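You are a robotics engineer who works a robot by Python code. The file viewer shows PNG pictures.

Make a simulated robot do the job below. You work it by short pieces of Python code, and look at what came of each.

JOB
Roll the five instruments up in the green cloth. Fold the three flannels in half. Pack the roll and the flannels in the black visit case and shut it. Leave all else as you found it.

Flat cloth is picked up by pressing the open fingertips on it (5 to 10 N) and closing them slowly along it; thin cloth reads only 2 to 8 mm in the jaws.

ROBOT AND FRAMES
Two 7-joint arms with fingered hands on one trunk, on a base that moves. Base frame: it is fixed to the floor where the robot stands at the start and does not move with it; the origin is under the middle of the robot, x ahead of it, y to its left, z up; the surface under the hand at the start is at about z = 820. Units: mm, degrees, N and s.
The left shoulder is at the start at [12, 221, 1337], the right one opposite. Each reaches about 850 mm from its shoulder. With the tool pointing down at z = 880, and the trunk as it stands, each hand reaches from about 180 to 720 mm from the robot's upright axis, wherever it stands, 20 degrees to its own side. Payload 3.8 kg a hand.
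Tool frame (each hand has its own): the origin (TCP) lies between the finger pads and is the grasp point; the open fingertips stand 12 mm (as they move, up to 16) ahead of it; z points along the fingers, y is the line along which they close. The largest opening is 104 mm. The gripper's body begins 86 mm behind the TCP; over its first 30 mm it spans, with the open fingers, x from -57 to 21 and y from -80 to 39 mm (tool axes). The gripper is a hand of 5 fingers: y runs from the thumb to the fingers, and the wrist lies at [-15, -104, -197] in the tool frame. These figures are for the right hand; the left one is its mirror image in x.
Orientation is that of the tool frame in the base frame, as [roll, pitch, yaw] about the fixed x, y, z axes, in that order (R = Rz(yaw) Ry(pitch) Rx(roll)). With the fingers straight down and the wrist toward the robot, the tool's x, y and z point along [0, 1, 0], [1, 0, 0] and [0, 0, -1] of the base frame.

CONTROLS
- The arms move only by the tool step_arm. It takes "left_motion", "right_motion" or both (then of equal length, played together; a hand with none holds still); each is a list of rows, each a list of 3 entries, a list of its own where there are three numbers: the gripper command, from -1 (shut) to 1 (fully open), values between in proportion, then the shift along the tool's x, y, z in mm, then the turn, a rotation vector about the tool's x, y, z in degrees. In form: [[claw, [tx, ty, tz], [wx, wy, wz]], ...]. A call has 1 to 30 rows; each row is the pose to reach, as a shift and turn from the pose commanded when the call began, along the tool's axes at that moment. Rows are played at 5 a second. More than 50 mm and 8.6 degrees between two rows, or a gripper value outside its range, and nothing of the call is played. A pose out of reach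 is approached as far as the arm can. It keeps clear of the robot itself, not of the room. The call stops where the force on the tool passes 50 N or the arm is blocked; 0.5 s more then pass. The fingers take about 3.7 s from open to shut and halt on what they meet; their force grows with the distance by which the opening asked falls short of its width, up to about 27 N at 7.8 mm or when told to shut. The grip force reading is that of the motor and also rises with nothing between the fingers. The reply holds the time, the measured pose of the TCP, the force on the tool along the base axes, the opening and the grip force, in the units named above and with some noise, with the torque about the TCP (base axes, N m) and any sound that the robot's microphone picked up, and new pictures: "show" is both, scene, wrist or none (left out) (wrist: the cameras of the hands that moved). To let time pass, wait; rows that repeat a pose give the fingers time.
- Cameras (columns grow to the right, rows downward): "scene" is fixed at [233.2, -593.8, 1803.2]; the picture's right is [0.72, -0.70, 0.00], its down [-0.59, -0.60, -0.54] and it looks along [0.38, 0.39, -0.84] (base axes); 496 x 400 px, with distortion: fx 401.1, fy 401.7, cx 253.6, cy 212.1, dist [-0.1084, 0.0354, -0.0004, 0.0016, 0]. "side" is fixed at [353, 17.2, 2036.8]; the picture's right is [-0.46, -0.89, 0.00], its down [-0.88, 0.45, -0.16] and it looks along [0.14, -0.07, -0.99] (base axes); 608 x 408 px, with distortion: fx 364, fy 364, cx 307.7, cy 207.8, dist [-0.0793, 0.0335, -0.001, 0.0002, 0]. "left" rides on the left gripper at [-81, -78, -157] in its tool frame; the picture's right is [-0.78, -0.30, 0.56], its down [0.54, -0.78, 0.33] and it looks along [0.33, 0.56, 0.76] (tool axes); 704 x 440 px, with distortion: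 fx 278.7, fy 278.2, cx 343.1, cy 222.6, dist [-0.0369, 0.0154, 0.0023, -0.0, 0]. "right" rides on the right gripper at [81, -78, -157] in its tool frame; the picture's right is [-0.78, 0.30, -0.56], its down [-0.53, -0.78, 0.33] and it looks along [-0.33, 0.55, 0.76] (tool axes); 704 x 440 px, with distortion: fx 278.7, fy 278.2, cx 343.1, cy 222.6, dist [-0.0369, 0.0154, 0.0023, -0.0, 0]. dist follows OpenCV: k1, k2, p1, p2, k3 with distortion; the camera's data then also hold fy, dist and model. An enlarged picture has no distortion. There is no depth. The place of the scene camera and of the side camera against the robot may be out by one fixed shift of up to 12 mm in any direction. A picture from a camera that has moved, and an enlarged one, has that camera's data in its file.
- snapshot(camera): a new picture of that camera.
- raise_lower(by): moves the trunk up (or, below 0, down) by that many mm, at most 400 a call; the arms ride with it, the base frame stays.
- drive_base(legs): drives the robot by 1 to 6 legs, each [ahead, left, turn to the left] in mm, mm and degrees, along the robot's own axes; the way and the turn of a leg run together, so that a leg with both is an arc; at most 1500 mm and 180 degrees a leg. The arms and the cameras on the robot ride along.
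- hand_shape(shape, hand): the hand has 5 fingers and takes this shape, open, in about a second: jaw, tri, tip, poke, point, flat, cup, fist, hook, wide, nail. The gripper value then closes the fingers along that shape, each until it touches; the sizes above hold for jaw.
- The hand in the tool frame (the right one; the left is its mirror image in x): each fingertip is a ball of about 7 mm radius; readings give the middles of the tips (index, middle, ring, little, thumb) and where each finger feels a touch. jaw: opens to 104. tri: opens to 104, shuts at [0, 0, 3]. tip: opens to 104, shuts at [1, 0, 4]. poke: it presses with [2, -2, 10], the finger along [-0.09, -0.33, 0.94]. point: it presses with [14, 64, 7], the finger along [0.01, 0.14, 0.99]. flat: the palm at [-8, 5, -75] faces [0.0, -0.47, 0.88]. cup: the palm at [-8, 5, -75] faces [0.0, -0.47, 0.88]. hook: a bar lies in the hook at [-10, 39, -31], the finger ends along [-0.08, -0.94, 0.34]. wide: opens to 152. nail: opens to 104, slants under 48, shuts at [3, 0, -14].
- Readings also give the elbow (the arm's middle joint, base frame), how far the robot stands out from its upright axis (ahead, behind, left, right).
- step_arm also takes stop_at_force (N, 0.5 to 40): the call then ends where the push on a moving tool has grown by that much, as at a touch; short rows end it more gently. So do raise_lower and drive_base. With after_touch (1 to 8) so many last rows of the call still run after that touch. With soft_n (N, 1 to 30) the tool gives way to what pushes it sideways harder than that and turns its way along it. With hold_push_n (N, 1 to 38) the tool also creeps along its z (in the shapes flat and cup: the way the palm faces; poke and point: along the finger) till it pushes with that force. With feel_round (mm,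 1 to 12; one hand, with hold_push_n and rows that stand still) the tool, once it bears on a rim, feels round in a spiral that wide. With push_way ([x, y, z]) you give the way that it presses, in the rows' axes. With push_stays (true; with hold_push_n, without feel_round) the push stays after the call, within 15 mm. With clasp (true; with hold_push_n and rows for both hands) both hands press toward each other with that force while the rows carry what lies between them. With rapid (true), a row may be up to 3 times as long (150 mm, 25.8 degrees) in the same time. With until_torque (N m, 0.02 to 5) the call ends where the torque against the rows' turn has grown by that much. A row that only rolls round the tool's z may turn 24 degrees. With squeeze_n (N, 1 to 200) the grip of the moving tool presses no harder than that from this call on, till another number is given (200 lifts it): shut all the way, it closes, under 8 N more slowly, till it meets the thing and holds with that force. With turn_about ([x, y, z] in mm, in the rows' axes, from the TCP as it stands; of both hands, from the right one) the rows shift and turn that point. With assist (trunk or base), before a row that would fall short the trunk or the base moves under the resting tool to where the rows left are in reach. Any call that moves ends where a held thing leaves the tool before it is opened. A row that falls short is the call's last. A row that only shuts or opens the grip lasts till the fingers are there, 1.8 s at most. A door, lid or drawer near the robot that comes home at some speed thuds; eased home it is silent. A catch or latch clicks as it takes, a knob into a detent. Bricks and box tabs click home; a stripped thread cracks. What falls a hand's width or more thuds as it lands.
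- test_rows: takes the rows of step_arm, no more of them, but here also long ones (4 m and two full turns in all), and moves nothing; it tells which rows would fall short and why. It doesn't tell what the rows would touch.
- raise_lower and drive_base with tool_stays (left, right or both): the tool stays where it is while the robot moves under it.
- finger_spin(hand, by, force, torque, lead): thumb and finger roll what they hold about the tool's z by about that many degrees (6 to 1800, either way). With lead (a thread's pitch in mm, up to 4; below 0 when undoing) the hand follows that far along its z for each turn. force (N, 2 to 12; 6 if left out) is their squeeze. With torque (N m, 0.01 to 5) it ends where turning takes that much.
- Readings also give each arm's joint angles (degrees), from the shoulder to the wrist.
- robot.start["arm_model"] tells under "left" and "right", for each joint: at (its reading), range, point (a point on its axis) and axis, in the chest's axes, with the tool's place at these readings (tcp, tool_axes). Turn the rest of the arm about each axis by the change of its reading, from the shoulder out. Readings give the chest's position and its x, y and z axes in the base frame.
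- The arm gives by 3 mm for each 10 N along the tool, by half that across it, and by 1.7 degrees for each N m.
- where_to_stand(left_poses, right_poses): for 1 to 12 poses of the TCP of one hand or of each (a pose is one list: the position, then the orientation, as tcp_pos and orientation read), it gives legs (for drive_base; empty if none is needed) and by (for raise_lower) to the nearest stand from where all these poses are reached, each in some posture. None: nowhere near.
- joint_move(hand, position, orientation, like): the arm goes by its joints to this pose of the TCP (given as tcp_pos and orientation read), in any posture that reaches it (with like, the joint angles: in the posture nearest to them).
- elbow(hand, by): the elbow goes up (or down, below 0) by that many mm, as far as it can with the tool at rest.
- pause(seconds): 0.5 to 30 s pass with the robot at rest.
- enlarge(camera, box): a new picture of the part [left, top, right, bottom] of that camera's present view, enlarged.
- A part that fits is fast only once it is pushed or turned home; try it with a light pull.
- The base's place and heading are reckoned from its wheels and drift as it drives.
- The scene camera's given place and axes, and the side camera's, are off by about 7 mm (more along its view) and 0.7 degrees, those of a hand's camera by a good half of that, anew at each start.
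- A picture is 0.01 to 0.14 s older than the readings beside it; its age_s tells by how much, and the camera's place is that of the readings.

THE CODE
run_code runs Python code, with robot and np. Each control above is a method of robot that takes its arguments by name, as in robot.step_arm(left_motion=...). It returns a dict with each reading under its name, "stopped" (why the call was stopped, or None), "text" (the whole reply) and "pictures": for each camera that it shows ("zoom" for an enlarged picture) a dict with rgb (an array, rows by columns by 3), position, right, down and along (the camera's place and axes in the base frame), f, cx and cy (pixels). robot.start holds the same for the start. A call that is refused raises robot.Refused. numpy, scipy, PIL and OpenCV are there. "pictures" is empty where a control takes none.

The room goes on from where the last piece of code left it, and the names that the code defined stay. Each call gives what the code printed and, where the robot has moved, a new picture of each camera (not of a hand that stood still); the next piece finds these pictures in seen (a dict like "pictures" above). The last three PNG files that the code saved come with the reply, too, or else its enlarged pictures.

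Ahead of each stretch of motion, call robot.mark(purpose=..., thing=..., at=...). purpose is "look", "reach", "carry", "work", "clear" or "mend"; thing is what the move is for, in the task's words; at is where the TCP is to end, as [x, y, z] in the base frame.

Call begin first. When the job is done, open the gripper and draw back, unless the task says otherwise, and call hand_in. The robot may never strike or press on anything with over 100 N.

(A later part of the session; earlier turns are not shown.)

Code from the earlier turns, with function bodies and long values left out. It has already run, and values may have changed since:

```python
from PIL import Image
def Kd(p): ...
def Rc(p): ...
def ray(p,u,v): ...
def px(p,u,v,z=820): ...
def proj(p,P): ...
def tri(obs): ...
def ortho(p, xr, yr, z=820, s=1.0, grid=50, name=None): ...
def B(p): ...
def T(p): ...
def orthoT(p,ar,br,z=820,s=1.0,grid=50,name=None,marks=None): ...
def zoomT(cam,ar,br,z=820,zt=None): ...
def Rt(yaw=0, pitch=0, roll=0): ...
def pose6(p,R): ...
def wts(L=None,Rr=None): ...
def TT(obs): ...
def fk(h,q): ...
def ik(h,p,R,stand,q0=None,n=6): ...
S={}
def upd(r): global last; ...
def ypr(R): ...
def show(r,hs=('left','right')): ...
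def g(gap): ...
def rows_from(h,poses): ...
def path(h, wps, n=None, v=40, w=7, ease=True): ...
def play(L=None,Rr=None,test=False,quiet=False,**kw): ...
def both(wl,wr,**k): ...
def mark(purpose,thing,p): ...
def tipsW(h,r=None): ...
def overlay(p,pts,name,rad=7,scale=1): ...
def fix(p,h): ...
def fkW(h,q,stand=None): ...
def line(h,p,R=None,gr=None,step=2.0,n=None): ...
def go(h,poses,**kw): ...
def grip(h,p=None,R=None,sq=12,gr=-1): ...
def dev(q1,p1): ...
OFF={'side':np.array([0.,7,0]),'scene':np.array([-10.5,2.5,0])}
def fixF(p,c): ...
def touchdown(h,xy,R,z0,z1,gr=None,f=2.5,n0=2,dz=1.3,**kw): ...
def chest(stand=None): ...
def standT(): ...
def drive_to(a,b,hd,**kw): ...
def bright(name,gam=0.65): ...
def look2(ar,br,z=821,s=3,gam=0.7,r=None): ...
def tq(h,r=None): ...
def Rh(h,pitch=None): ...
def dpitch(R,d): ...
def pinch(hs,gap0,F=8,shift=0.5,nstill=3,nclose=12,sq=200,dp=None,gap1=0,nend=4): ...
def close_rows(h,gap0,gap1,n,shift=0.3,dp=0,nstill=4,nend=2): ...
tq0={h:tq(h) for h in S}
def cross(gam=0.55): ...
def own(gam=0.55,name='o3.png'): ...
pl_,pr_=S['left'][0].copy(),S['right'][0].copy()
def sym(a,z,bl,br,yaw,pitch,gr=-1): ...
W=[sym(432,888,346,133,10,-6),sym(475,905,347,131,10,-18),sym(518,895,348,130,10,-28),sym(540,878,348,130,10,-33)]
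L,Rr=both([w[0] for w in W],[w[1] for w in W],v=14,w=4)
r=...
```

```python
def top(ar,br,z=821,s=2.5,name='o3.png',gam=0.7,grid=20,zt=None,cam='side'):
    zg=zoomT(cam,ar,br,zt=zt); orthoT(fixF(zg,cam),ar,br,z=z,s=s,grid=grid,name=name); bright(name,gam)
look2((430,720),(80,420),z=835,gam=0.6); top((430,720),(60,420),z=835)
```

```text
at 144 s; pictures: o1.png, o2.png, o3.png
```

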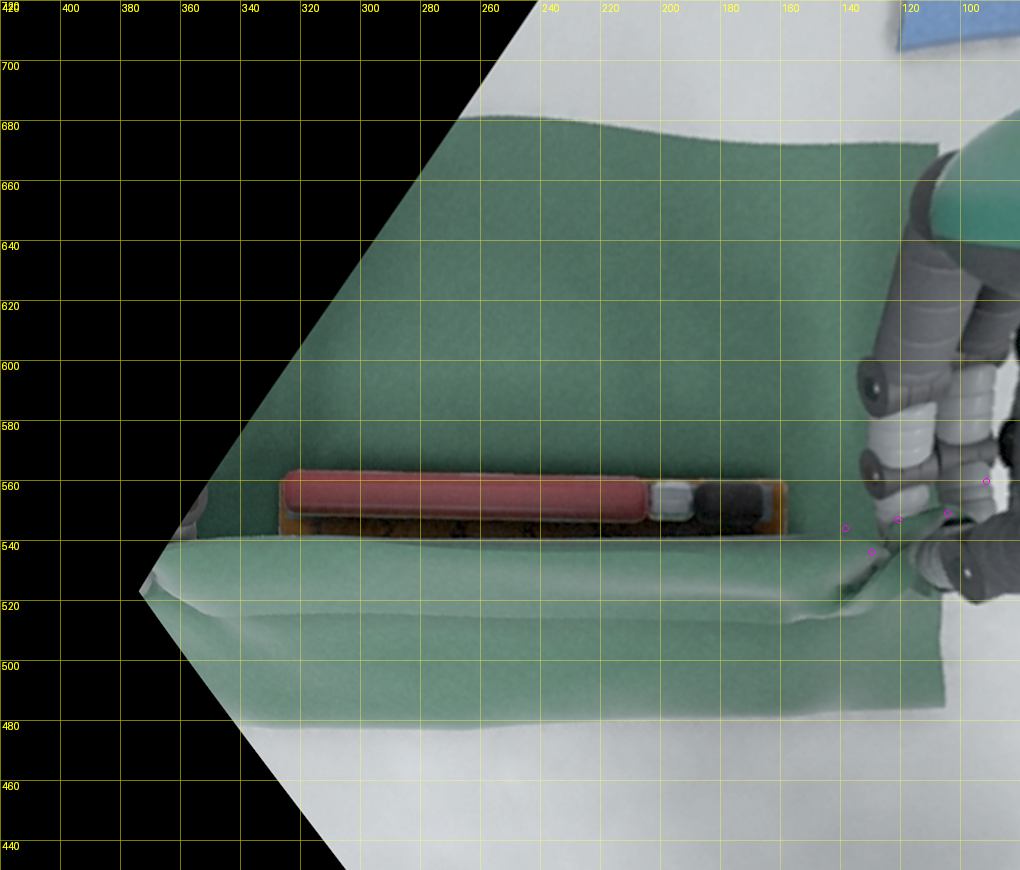

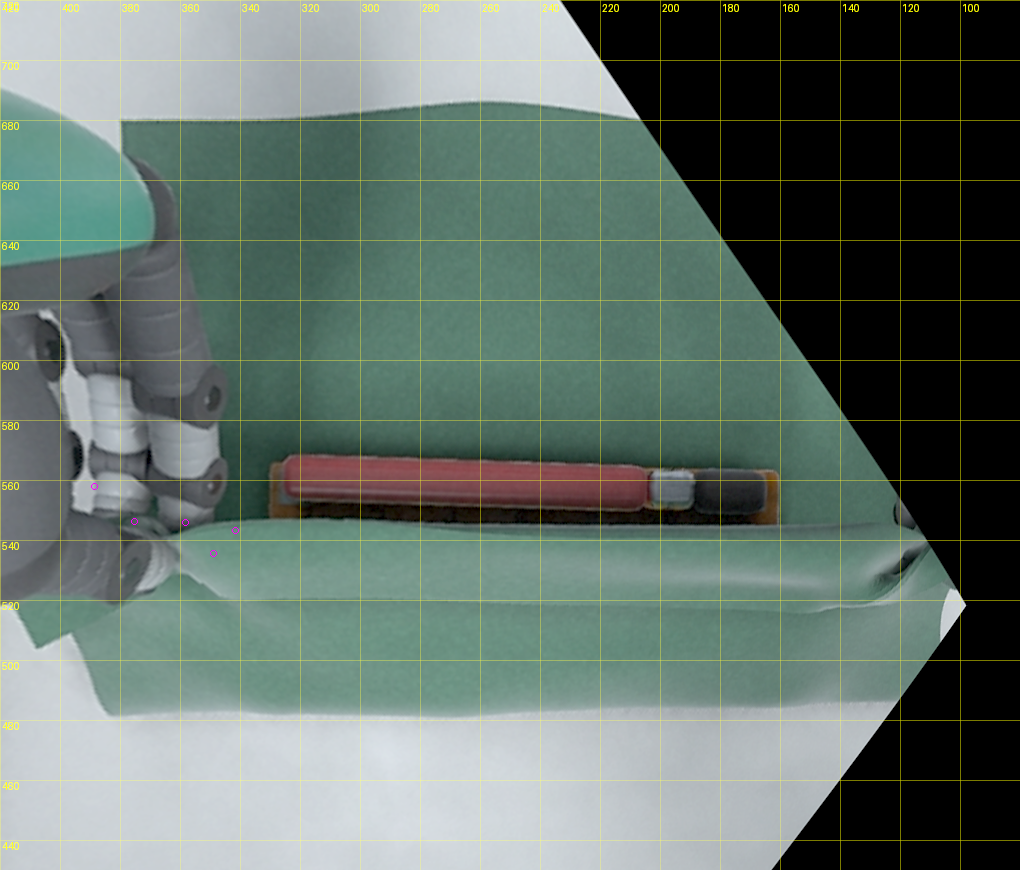

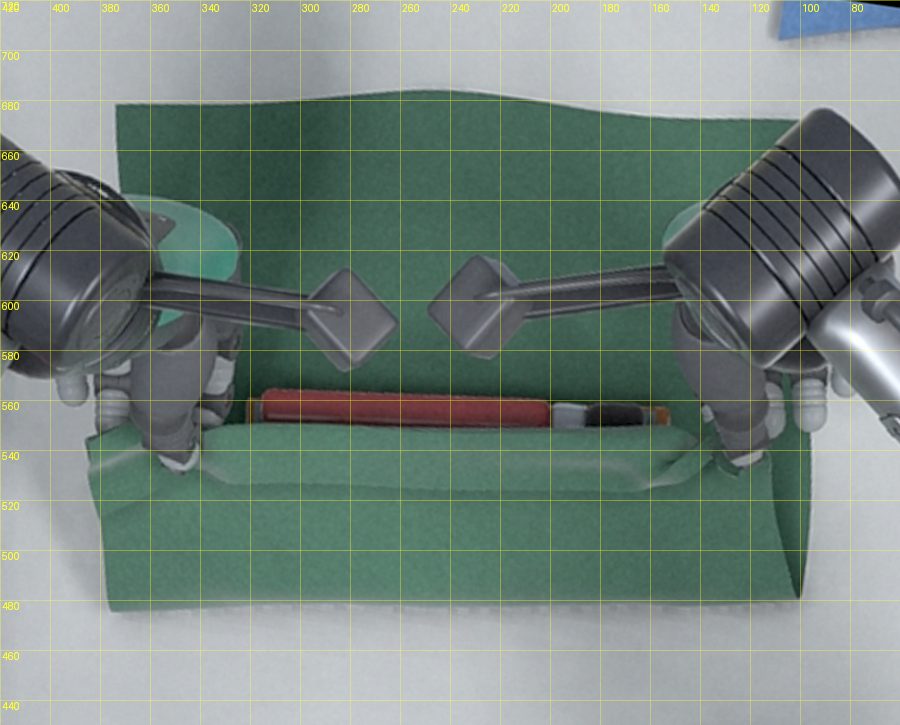

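```python
W=[sym(548,857,348,130,10,-36)]
L,Rr=both([w[0] for w in W],[w[1] for w in W],v=8,w=4); play(L,Rr,quiet=True)
mark('clear','green cloth',[590,135,890])
W=[sym(548,857,348,130,10,-36,g(24))]
play([W[0][0]]*2,[W[0][1]]*2,quiet=True)
W=[sym(566,872,348,130,10,-33,g(30)),sym(610,890,345,138,10,-18,g(50)),sym(648,872,342,145,10,-3,g(66))]
L,Rr=both([w[0] for w in W],[w[1] for w in W],v=14,w=4)
r=play(L,Rr,show='wrist')
look2((450,740),(80,420),z=821,gam=0.6); z=zoomT('scene',(450,700),(90,410),zt=880); Image.fromarray(z['rgb']).save('o3.png'); bright('o3.png')
```

```text
t 149.5 stopped None
  left [647.8 341.9 872.4] ypr [-10.   -3.3   0.1] F [-0.4  0.4 -0.1] gap 65.9 gf 0.1 elb [ 284.  547. 1025.] q [ 45.  21. -42.  83.  26. -72.  26.]
  right [648.1 144.8 871.4] ypr [10.1 -3.4  0.3] F [-0.4  0.3  0.6] gap 65.0 gf 0.1 elb [ 301.  -91. 1053.] q [ 52.  27. -54.  83.  34. -68.  35.]
  | left joints allow a turn about the tool's z of: [80.0, -100.0]
  | right joints allow a turn about the tool's z of: [90.0, -80.0]
at 150 s; pictures: scene, right, left, side, o1.png, o2.png, o3.png
```

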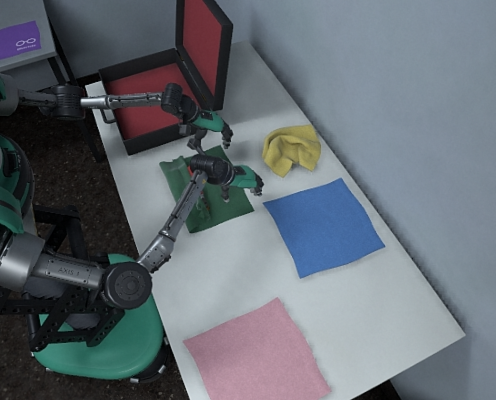

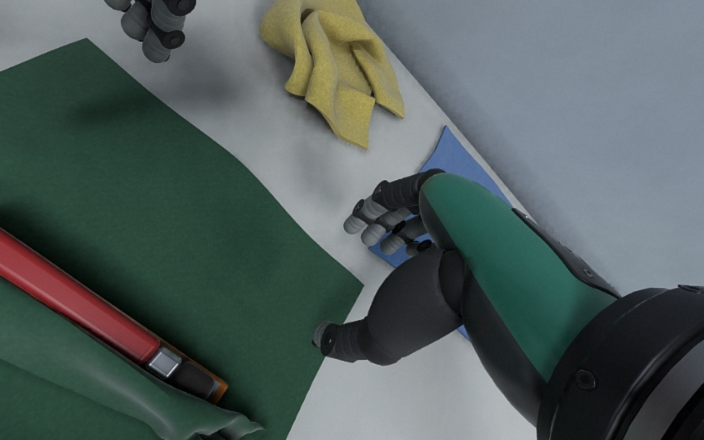

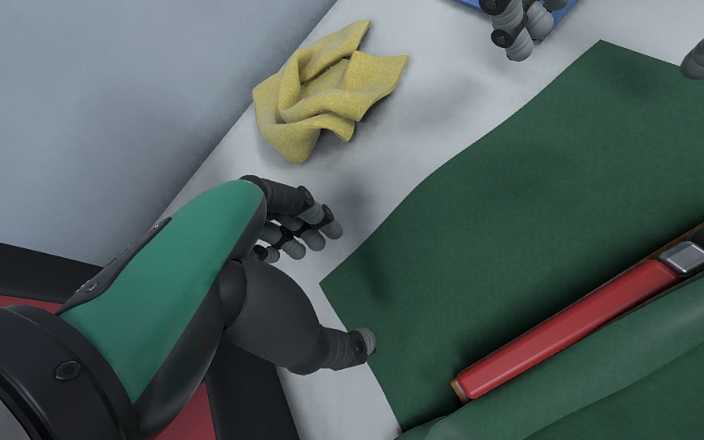

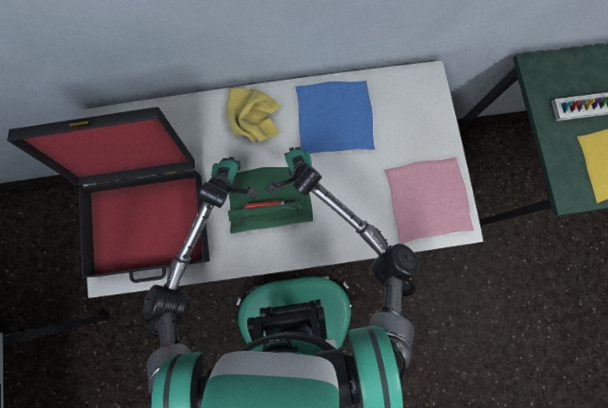

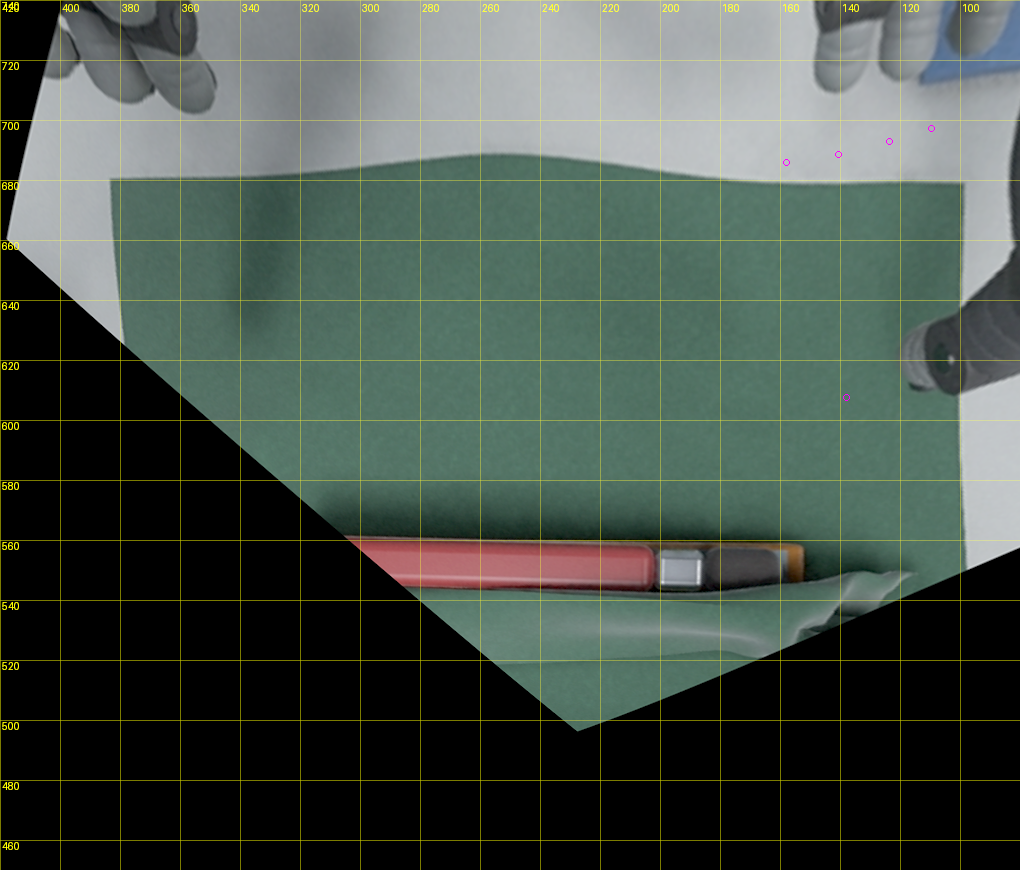

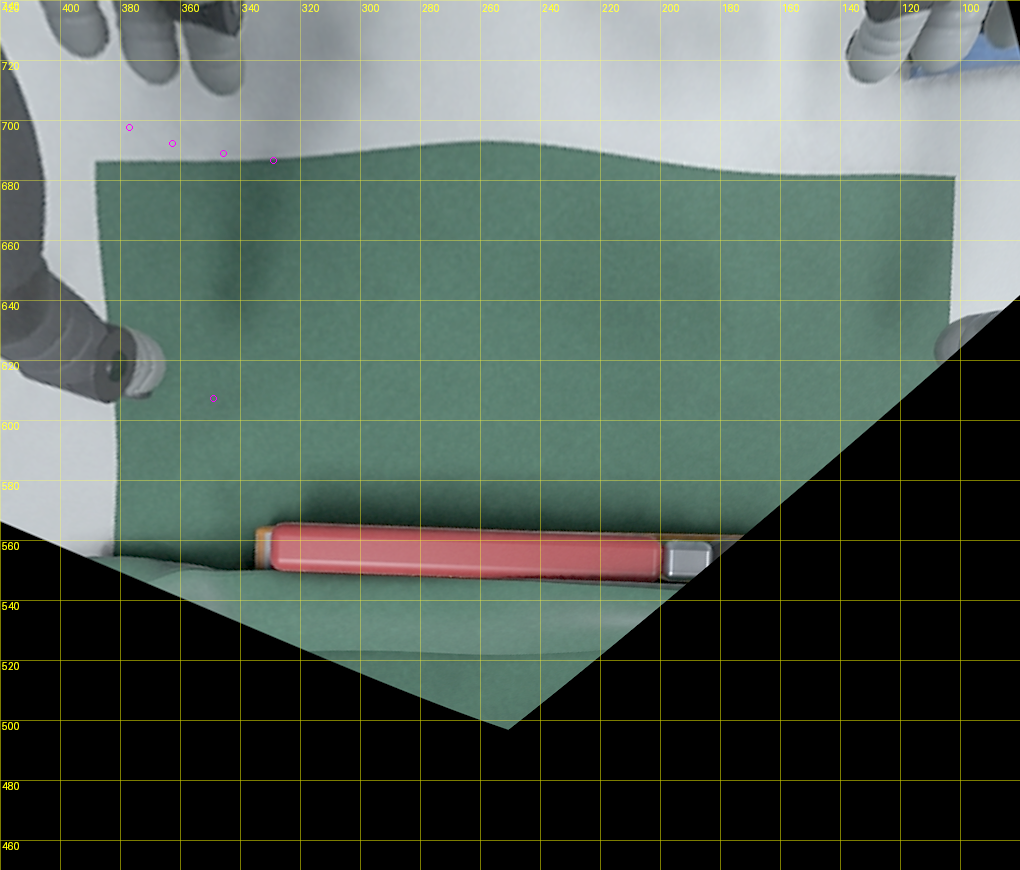

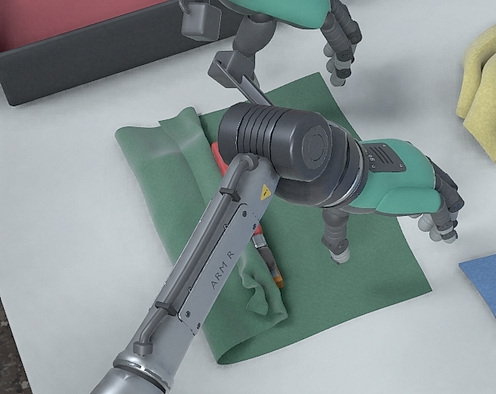

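```python
top((450,720),(60,420),z=835,s=3,name='o1.png',gam=0.55)
a=robot.enlarge(camera='scene',box=[180,185,235,240])['pictures']['zoom']; Image.fromarray(a['rgb']).save('o2.png'); bright('o2.png',0.5)
a=robot.enlarge(camera='scene',box=[155,145,205,190])['pictures']['zoom']; Image.fromarray(a['rgb']).save('o3.png'); bright('o3.png',0.5)
```

```text
at 150 s; pictures: o1.png, o2.png, o3.png
```

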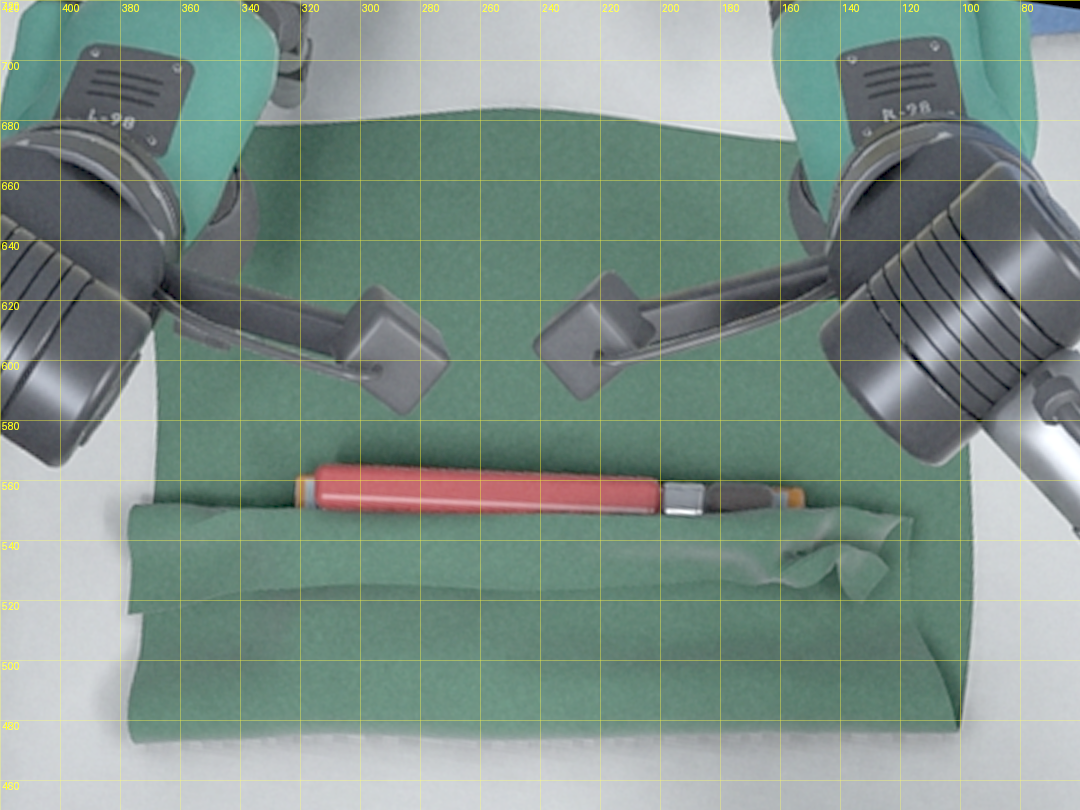

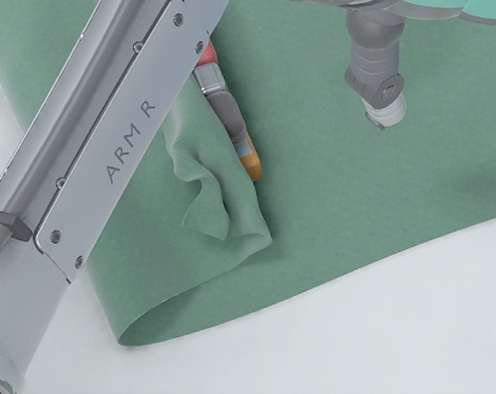

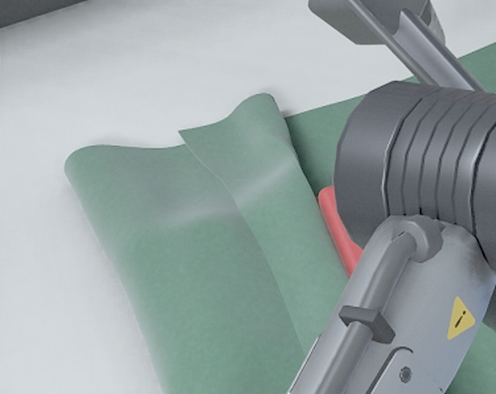

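```python
def zc(cam,P,half=45):
    p=robot.snapshot(camera=cam)['pictures'][cam]; f=(lambda q:fixF(q,cam)) if cam in OFF else (lambda q:fix(q,cam))
    P=B(P); u,v=proj(f(p),P)[0]; d=(P-p['position'])@np.array(p['along']); w=p['f']*half/d; h_,w_=p['rgb'].shape[:2]
    box=[int(max(0,u-w*1.2)),int(max(0,v-w)),int(min(w_,u+w*1.2)),int(min(h_,v+w))]
    return f(robot.enlarge(camera=cam,box=box)['pictures']['zoom'])
def sheet(ps,name,gam=0.55):
    H=max(p['rgb'].shape[0] for p in ps); ims=[np.pad(p['rgb'],((0,H-p['rgb'].shape[0]),(0,0),(0,0))) for p in ps]
    Image.fromarray(np.hstack(ims)).save(name); bright(name,gam); print(name,'x offsets',np.cumsum([0]+[i.shape[1] for i in ims[:-1]]))
cL=[zc('side',[530,360,840],60),zc('scene',[530,360,840],60)]; sheet(cL,'o1.png')
cR=[zc('side',[530,135,840],60),zc('scene',[530,135,840],60)]; sheet(cR,'o2.png')
print('far right corner',T(px(fixF(robot.snapshot(camera='side')['pictures']['side'],'side'),300,170)))
```

```text
o1.png x offsets [  0 608]
o2.png x offsets [  0 608]
far right corner [659.79414422 117.2322959  820.        ]
at 150 s; pictures: o1.png, o2.png
```

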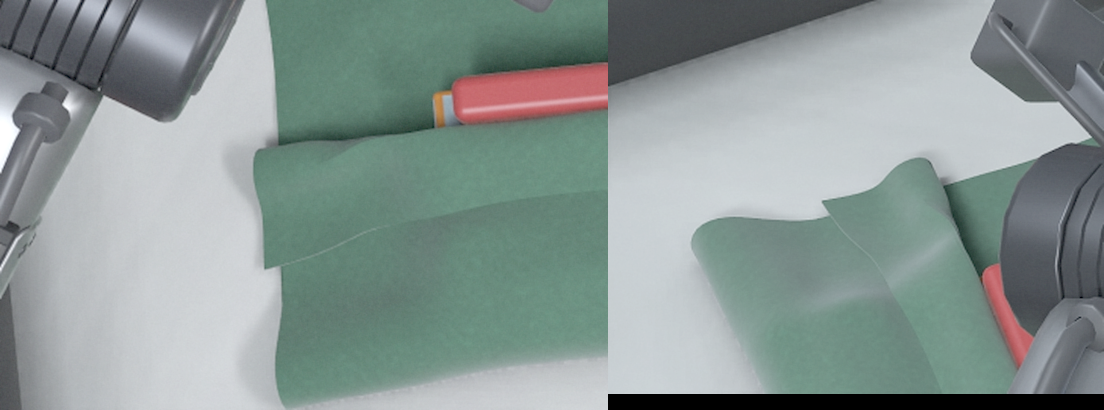

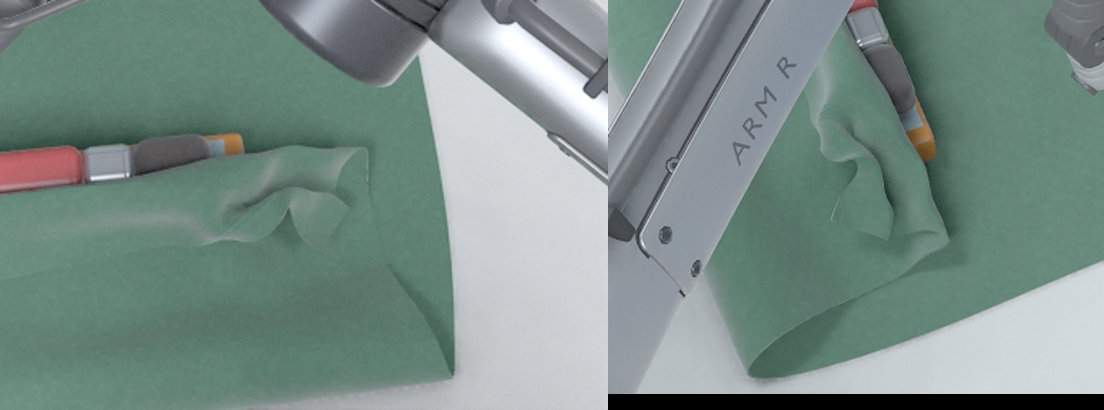

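```python
def t2(c,a,b): return TT([(c[0],*a),(c[1],b[0]-608,b[1])])
print('L corner',t2(cL,(265,268),(823,201)))
print('L crease end',t2(cL,(255,158),(922,158)))
print('L near fold end',t2(cL,(283,407),(692,243)))
print('brush left end top',t2(cL,(457,82),(998,268)))
print('R corner',t2(cR,(313,249),(832,221)))
print('R side pt',t2(cR,(350,208),(888,240)))
print('R crease end',t2(cR,(365,149),(947,240)))
print('prism right far top',t2(cR,(240,135),(934,137)))
print('R near fold end',t2(cR,(453,376),(750,372)))
```

```text
L corner (array([519., 379., 824.]), [5.7, 5.7])
L crease end (array([552., 378., 830.]), [6.7, 6.7])
L near fold end (array([476., 378., 827.]), [5.6, 5.7])
brush left end top (array([560., 311., 847.]), [5.7, 5.3])
R corner (array([519., 136., 835.]), [0.4, 0.6])
R side pt (array([531., 123., 833.]), [4.2, 4.3])
R crease end (array([548., 116., 832.]), [3.0, 3.2])
prism right far top (array([558., 152., 833.]), [4.5, 4.6])
R near fold end (array([478., 100., 829.]), [3.5, 3.7])
at 150 s; pictures: none, as the robot has not moved
```

```python
mark('mend','green cloth, folded-back hem',[522,134,838])
L,Rr=both([([590,328,888],Rt(-10,12),g(45)),([522,312,882],Rt(-10,25),g(30))],[([590,140,886],Rt(10,12),g(42)),([516,134,868],Rt(10,28),g(24))],v=22,w=5)
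if play(L,Rr,test=True):
    r=play(L,Rr,show='wrist')
    cR=[zc('left',[528,140,835],45),zc('right',[528,140,835],40)]; sheet(cR,'o1.png')
    cL=[zc('left',[528,260,840],70),zc('right',[528,220,840],60)]; sheet(cL,'o2.png')
```

```text
TEST 10 every row is in reach
t 152.0 stopped None
  left [522.2 311.5 881.4] ypr [-9.9 25.5  0.1] F [-0.7  0.3 -0.1] gap 30.1 gf 0.0 elb [142. 610. 976.] q [ 13.  35. -45. 123. -15. -57.  53.]
  right [515.2 134.  867.8] ypr [ 9.8 28.2  0. ] F [-0.2  0.2  0.3] gap 23.8 gf 0.1 elb [ 154. -186. 1021.] q [ 18.  49. -54. 124. -21. -54.  72.]
  | left joints allow a turn about the tool's z of: [290.0, -90.0]
  | right joints allow a turn about the tool's z of: [120.0, -70.0]
o1.png x offsets [  0 704]
o2.png x offsets [  0 704]
at 152 s; pictures: scene, right, left, side, o1.png, o2.png
```

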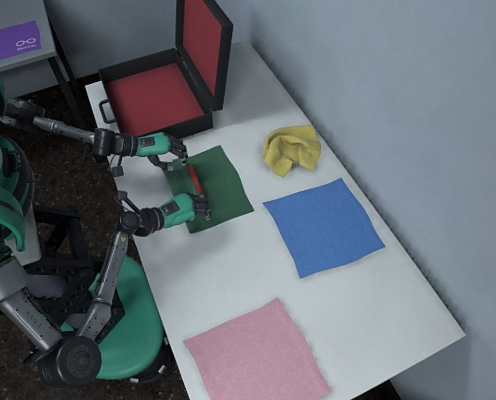

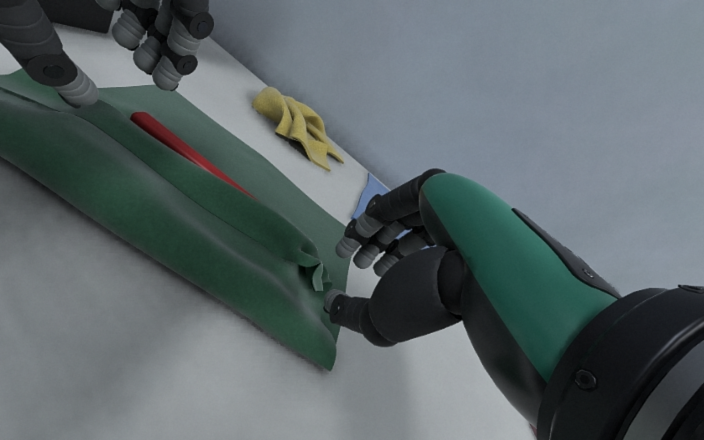

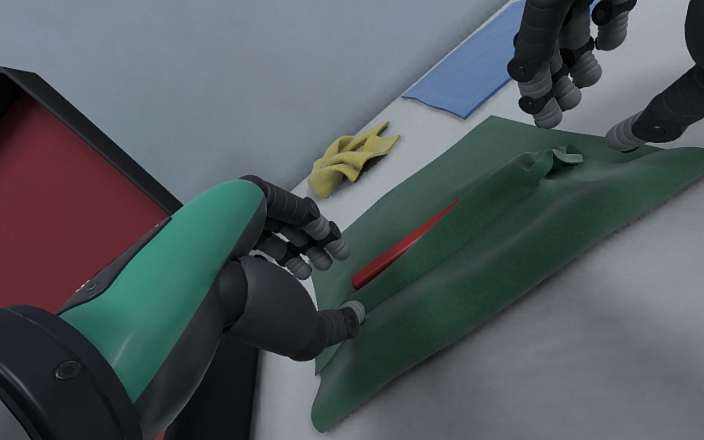

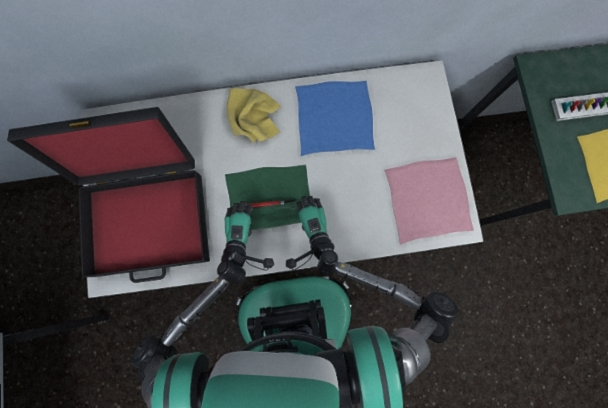

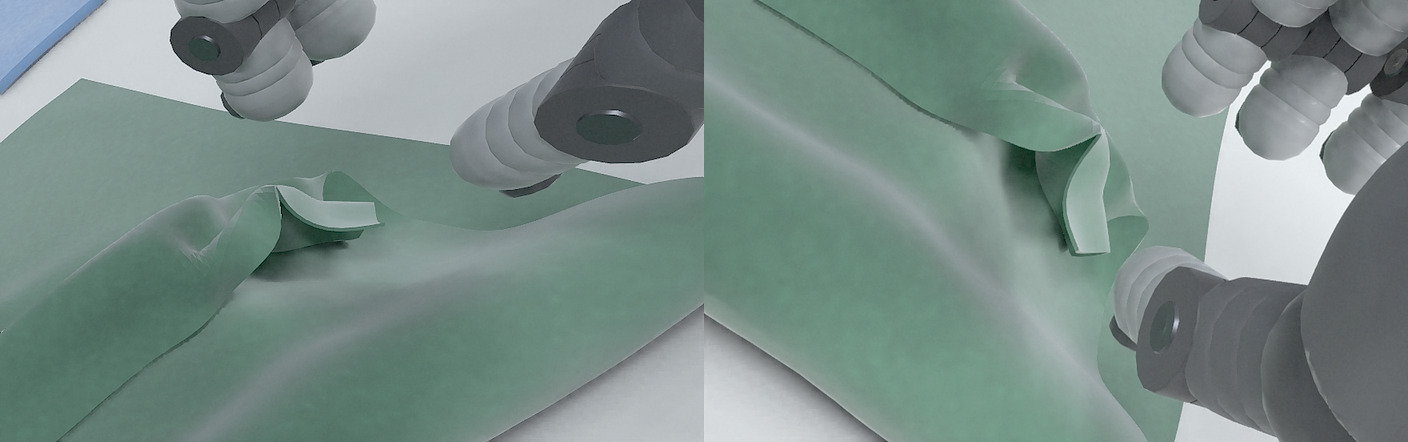

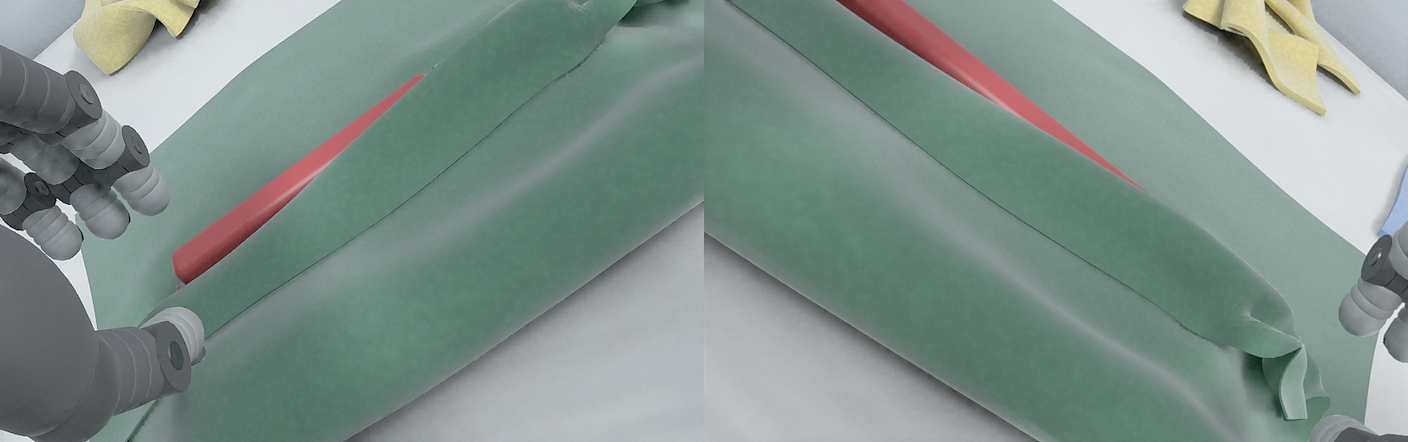

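```python
def t2(c,a,b,off=704): return TT([(c[0],*a),(c[1],b[0]-off,b[1])])
print('ear tip lower',t2(cR,(377,223),(1073,254)),'upper',t2(cR,(373,204),(1109,252)))
print('knot',t2(cR,(276,187),(1101,131)))
print('edge touch',t2(cR,(235,292),(965,126)))
print('crease end',t2(cR,(345,174),(1143,216)))
print('thumb',tipsW('right').round(0))
```

```text
ear tip lower (array([533., 132., 826.]), [0.6, 0.6]) upper (array([544., 124., 822.]), [4.7, 5.4])
knot (array([541., 144., 846.]), [5.3, 6.1])
edge touch (array([533., 164., 835.]), [2.1, 2.6])
crease end (array([551., 122., 829.]), [6.9, 7.8])
thumb [[533. 143. 873.]
 [536. 126. 873.]
 [537. 109. 877.]
 [535.  94. 889.]
 [499. 131. 856.]]
at 152 s; pictures: none, as the robot has not moved
```

```python
RR=Rt(10,40)
pa=path('right',[([514,138,850],Rt(10,38),g(24)),([517,139,843],RR,g(24)),([531,141,843],RR,g(24))],v=5,w=4)
r=go('right',pa,show='wrist'); print(tipsW('right').round(0))
cR=[zc('left',[532,140,838],45),zc('right',[532,140,838],40)]; sheet(cR,'o1.png')
cS=[zc('scene',[532,140,838],60)]; sheet(cS,'o2.png')
```

```text
t 154.7 stopped None
  right [531.1 141.1 843.3] ypr [10.2 39.8 -0.1] F [-0.4  0.3  1.7] gap 25.5 gf 0.0 elb [ 134. -165.  996.] q [ 11.  43. -53. 114. -48. -44.  87.]
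  | right joints allow a turn about the tool's z of: [110.0, -110.0]
[[547. 150. 852.]
 [550. 133. 852.]
 [551. 116. 856.]
 [547. 100. 867.]
 [518. 139. 828.]]
o1.png x offsets [  0 704]
o2.png x offsets [0]
at 155 s; pictures: scene, right, side, o1.png, o2.png
```

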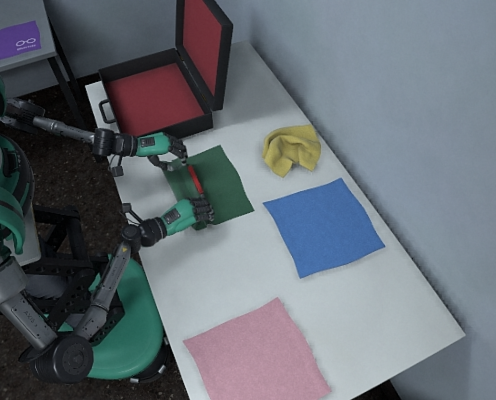

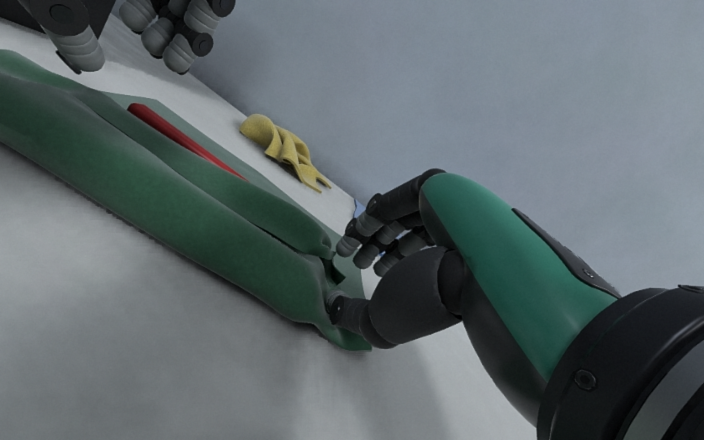

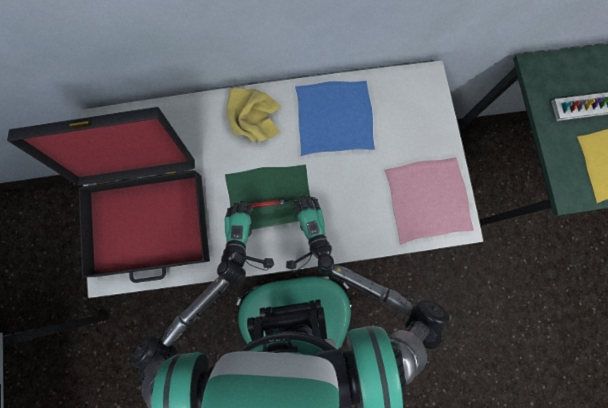

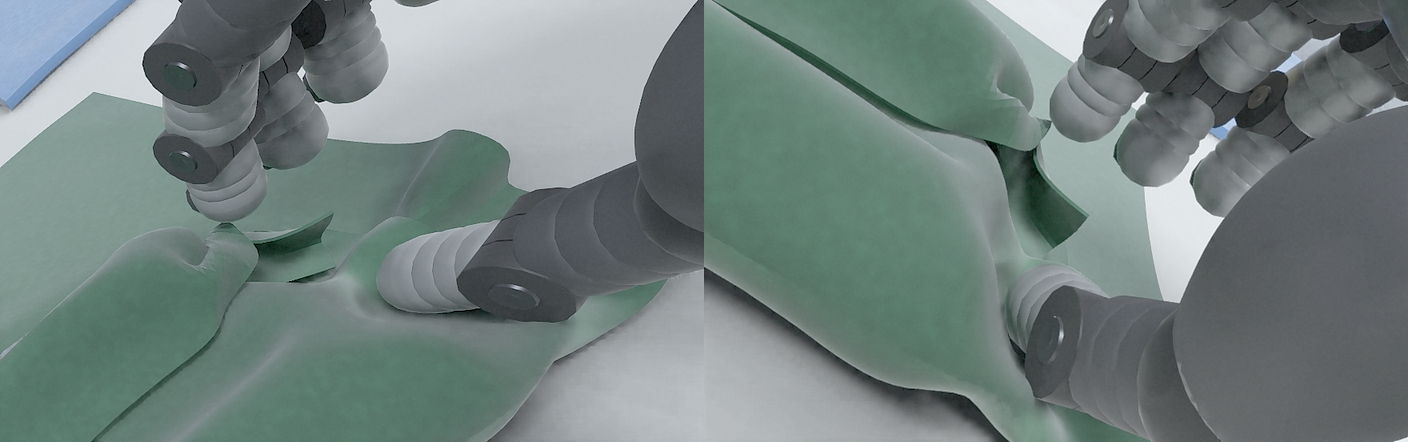

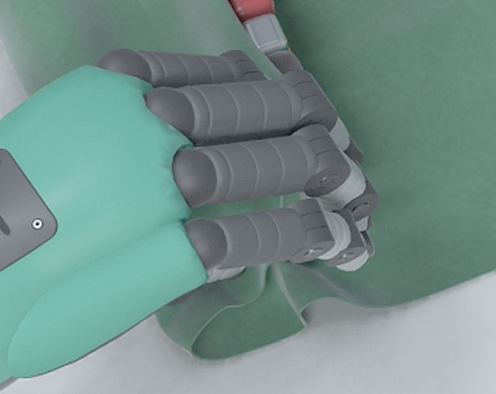

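```python
for nm,a,b in [('ear',(333,213),(1089,216)),('ear low',(322,242),(1058,248)),('knot',(228,224),(1046,121)),('index',(230,190),(1086,105)),('middle',(297,135),(1151,150)),('thumb',(410,277),(1045,300))]:
    print(nm,t2(cR,a,b))
top((460,620),(70,260),z=838,s=5,name='o1.png',gam=0.55)
```

```text
ear (array([540., 136., 838.]), [12.7, 12.6])
ear low (array([549., 134., 825.]), [13.3, 13.5])
knot (array([549., 152., 846.]), [9.0, 9.4])
index (array([549., 148., 853.]), [11.5, 11.5])
middle (array([548., 132., 854.]), [9.7, 9.1])
thumb (array([523., 137., 827.]), [14.1, 14.5])
at 155 s; pictures: o1.png
```

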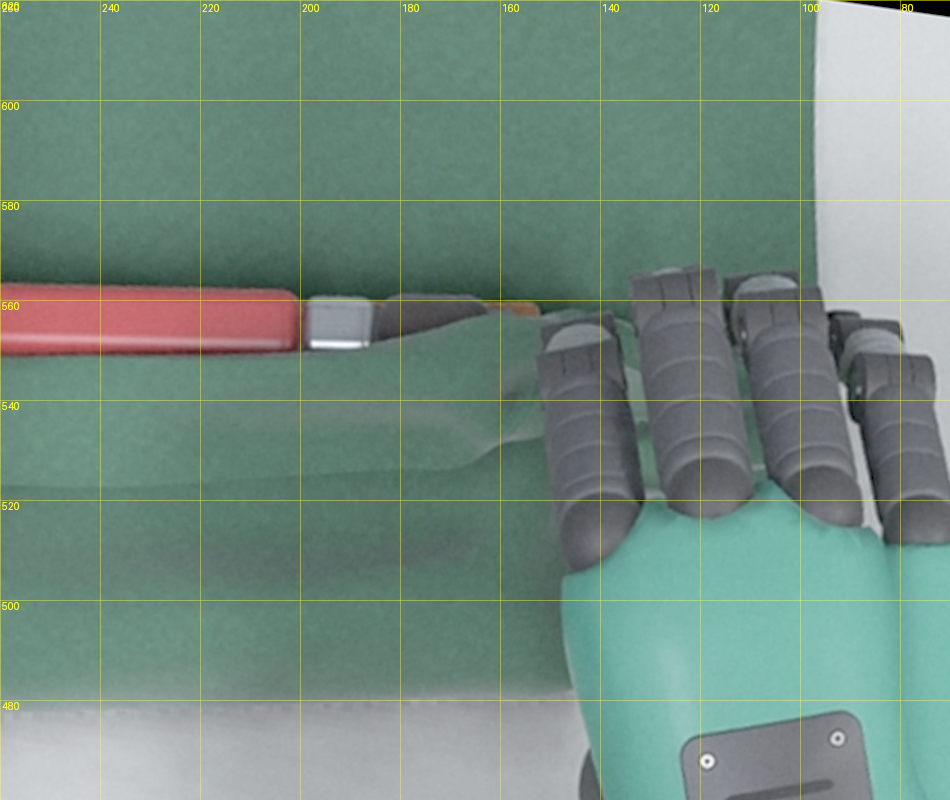

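```python
RR=Rt(10,17)
pa=path('right',[([536,140,843],Rt(10,28),g(24)),([542,140,840],RR,g(20))],v=5,w=5)
go('right',pa,quiet=True)
p=np.array([542,140,840.])
r=go('right',[(p,RR,g(12)),(p,RR,g(5)),(p,RR,-1),(p,RR,-1),(p,RR,-1),(p,RR,-1)],squeeze_n=8,show='wrist'); print(r['right_fingertips'])
cR=[zc('left',[542,140,838],45),zc('right',[542,140,838],40)]; sheet(cR,'o1.png')
```

```text
t 158.3 stopped None
  right [542.5 139.8 840. ] ypr [10.  17.2  0.2] F [-0.6  0.1  0.5] gap 11.3 gf 8.5 elb [ 194. -167. 1020.] q [ 28.  44. -56. 115.  -2. -56.  62.]
  | right joints allow a turn about the tool's z of: [110.0, -240.0]
[[5.6, 7.7, 1.9], [-10.1, 10.7, 2.7], [-27.2, 8.7, -0.1], [-42.1, 9.8, -12.6], [1.3, -4.0, -0.3]]
o1.png x offsets [  0 704]
at 158 s; pictures: scene, right, side, o1.png
```

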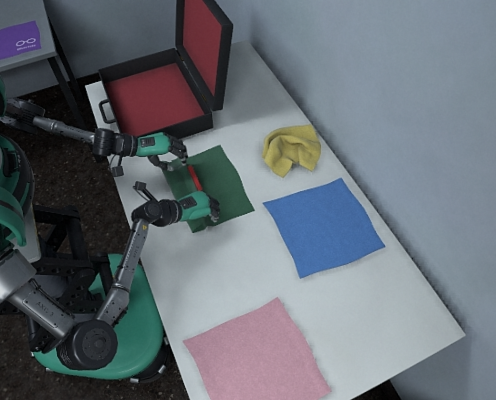

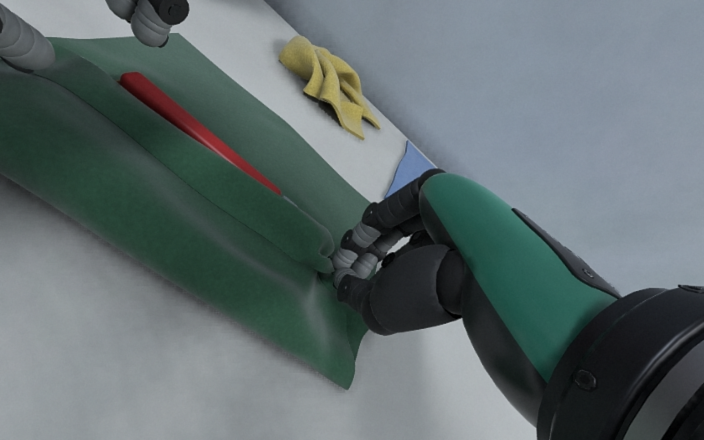

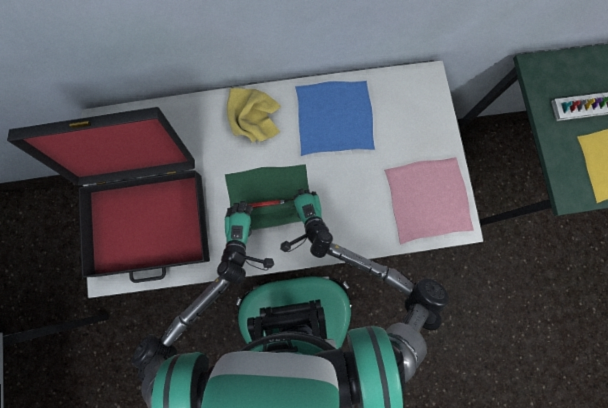

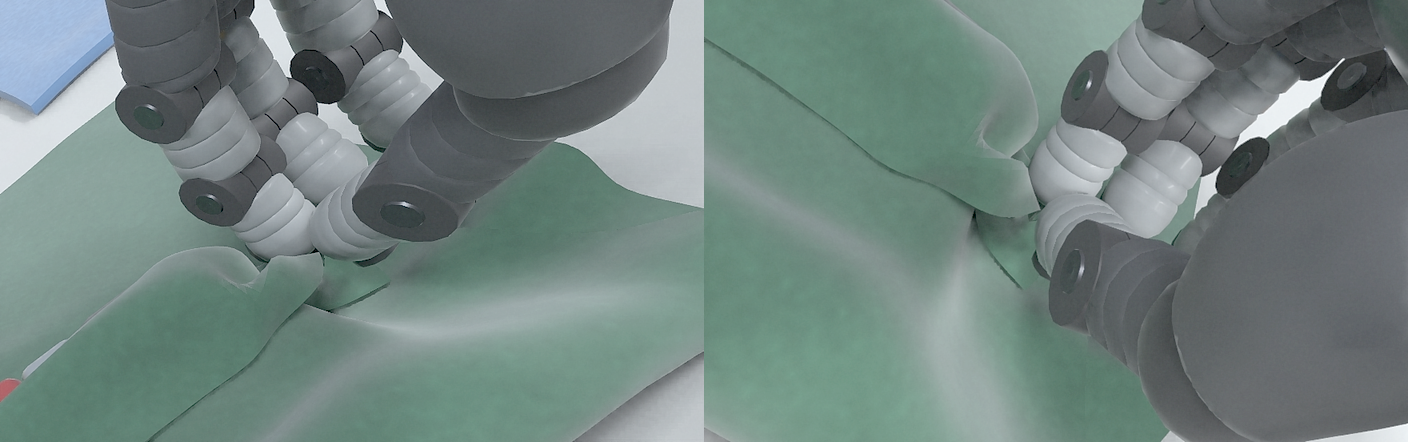

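```python
mark('mend','green cloth, creased edge of the flap',[545,130,834])
RR=Rt(10,4)
pa=path('right',[([541,138,853],Rt(10,14),g(16)),([544,131,856],Rt(10,8),g(40)),([546,130,846],RR,g(44))],v=5,w=4)
r=go('right',pa,show='wrist'); print(tipsW('right').round(0))
cR=[zc('left',[545,135,830],55),zc('right',[545,135,830],50)]; sheet(cR,'o1.png')
pr=fix(r['pictures']['right'],'right'); orthoT(pr,(470,620),(70,260),z=828,s=5,grid=20,name='o2.png',marks=list(tipsW('right'))); bright('o2.png',0.5)
cS=[zc('scene',[532,130,830],60)]; sheet(cS,'o3.png')
```

```text
t 160.6 stopped None
  right [545.7 130.1 846.1] ypr [ 9.9  3.8 -0.2] F [-0.4  0.2  0.4] gap 43.0 gf 0.1 elb [ 224. -160. 1032.] q [ 36.  42. -55. 111.  19. -66.  50.]
  | right joints allow a turn about the tool's z of: [100.0, -210.0]
[[574. 140. 844.]
 [576. 125. 843.]
 [580. 107. 848.]
 [584.  93. 860.]
 [516. 126. 841.]]
o1.png x offsets [  0 704]
o3.png x offsets [0]
at 161 s; pictures: scene, right, side, o1.png, o2.png, o3.png
```

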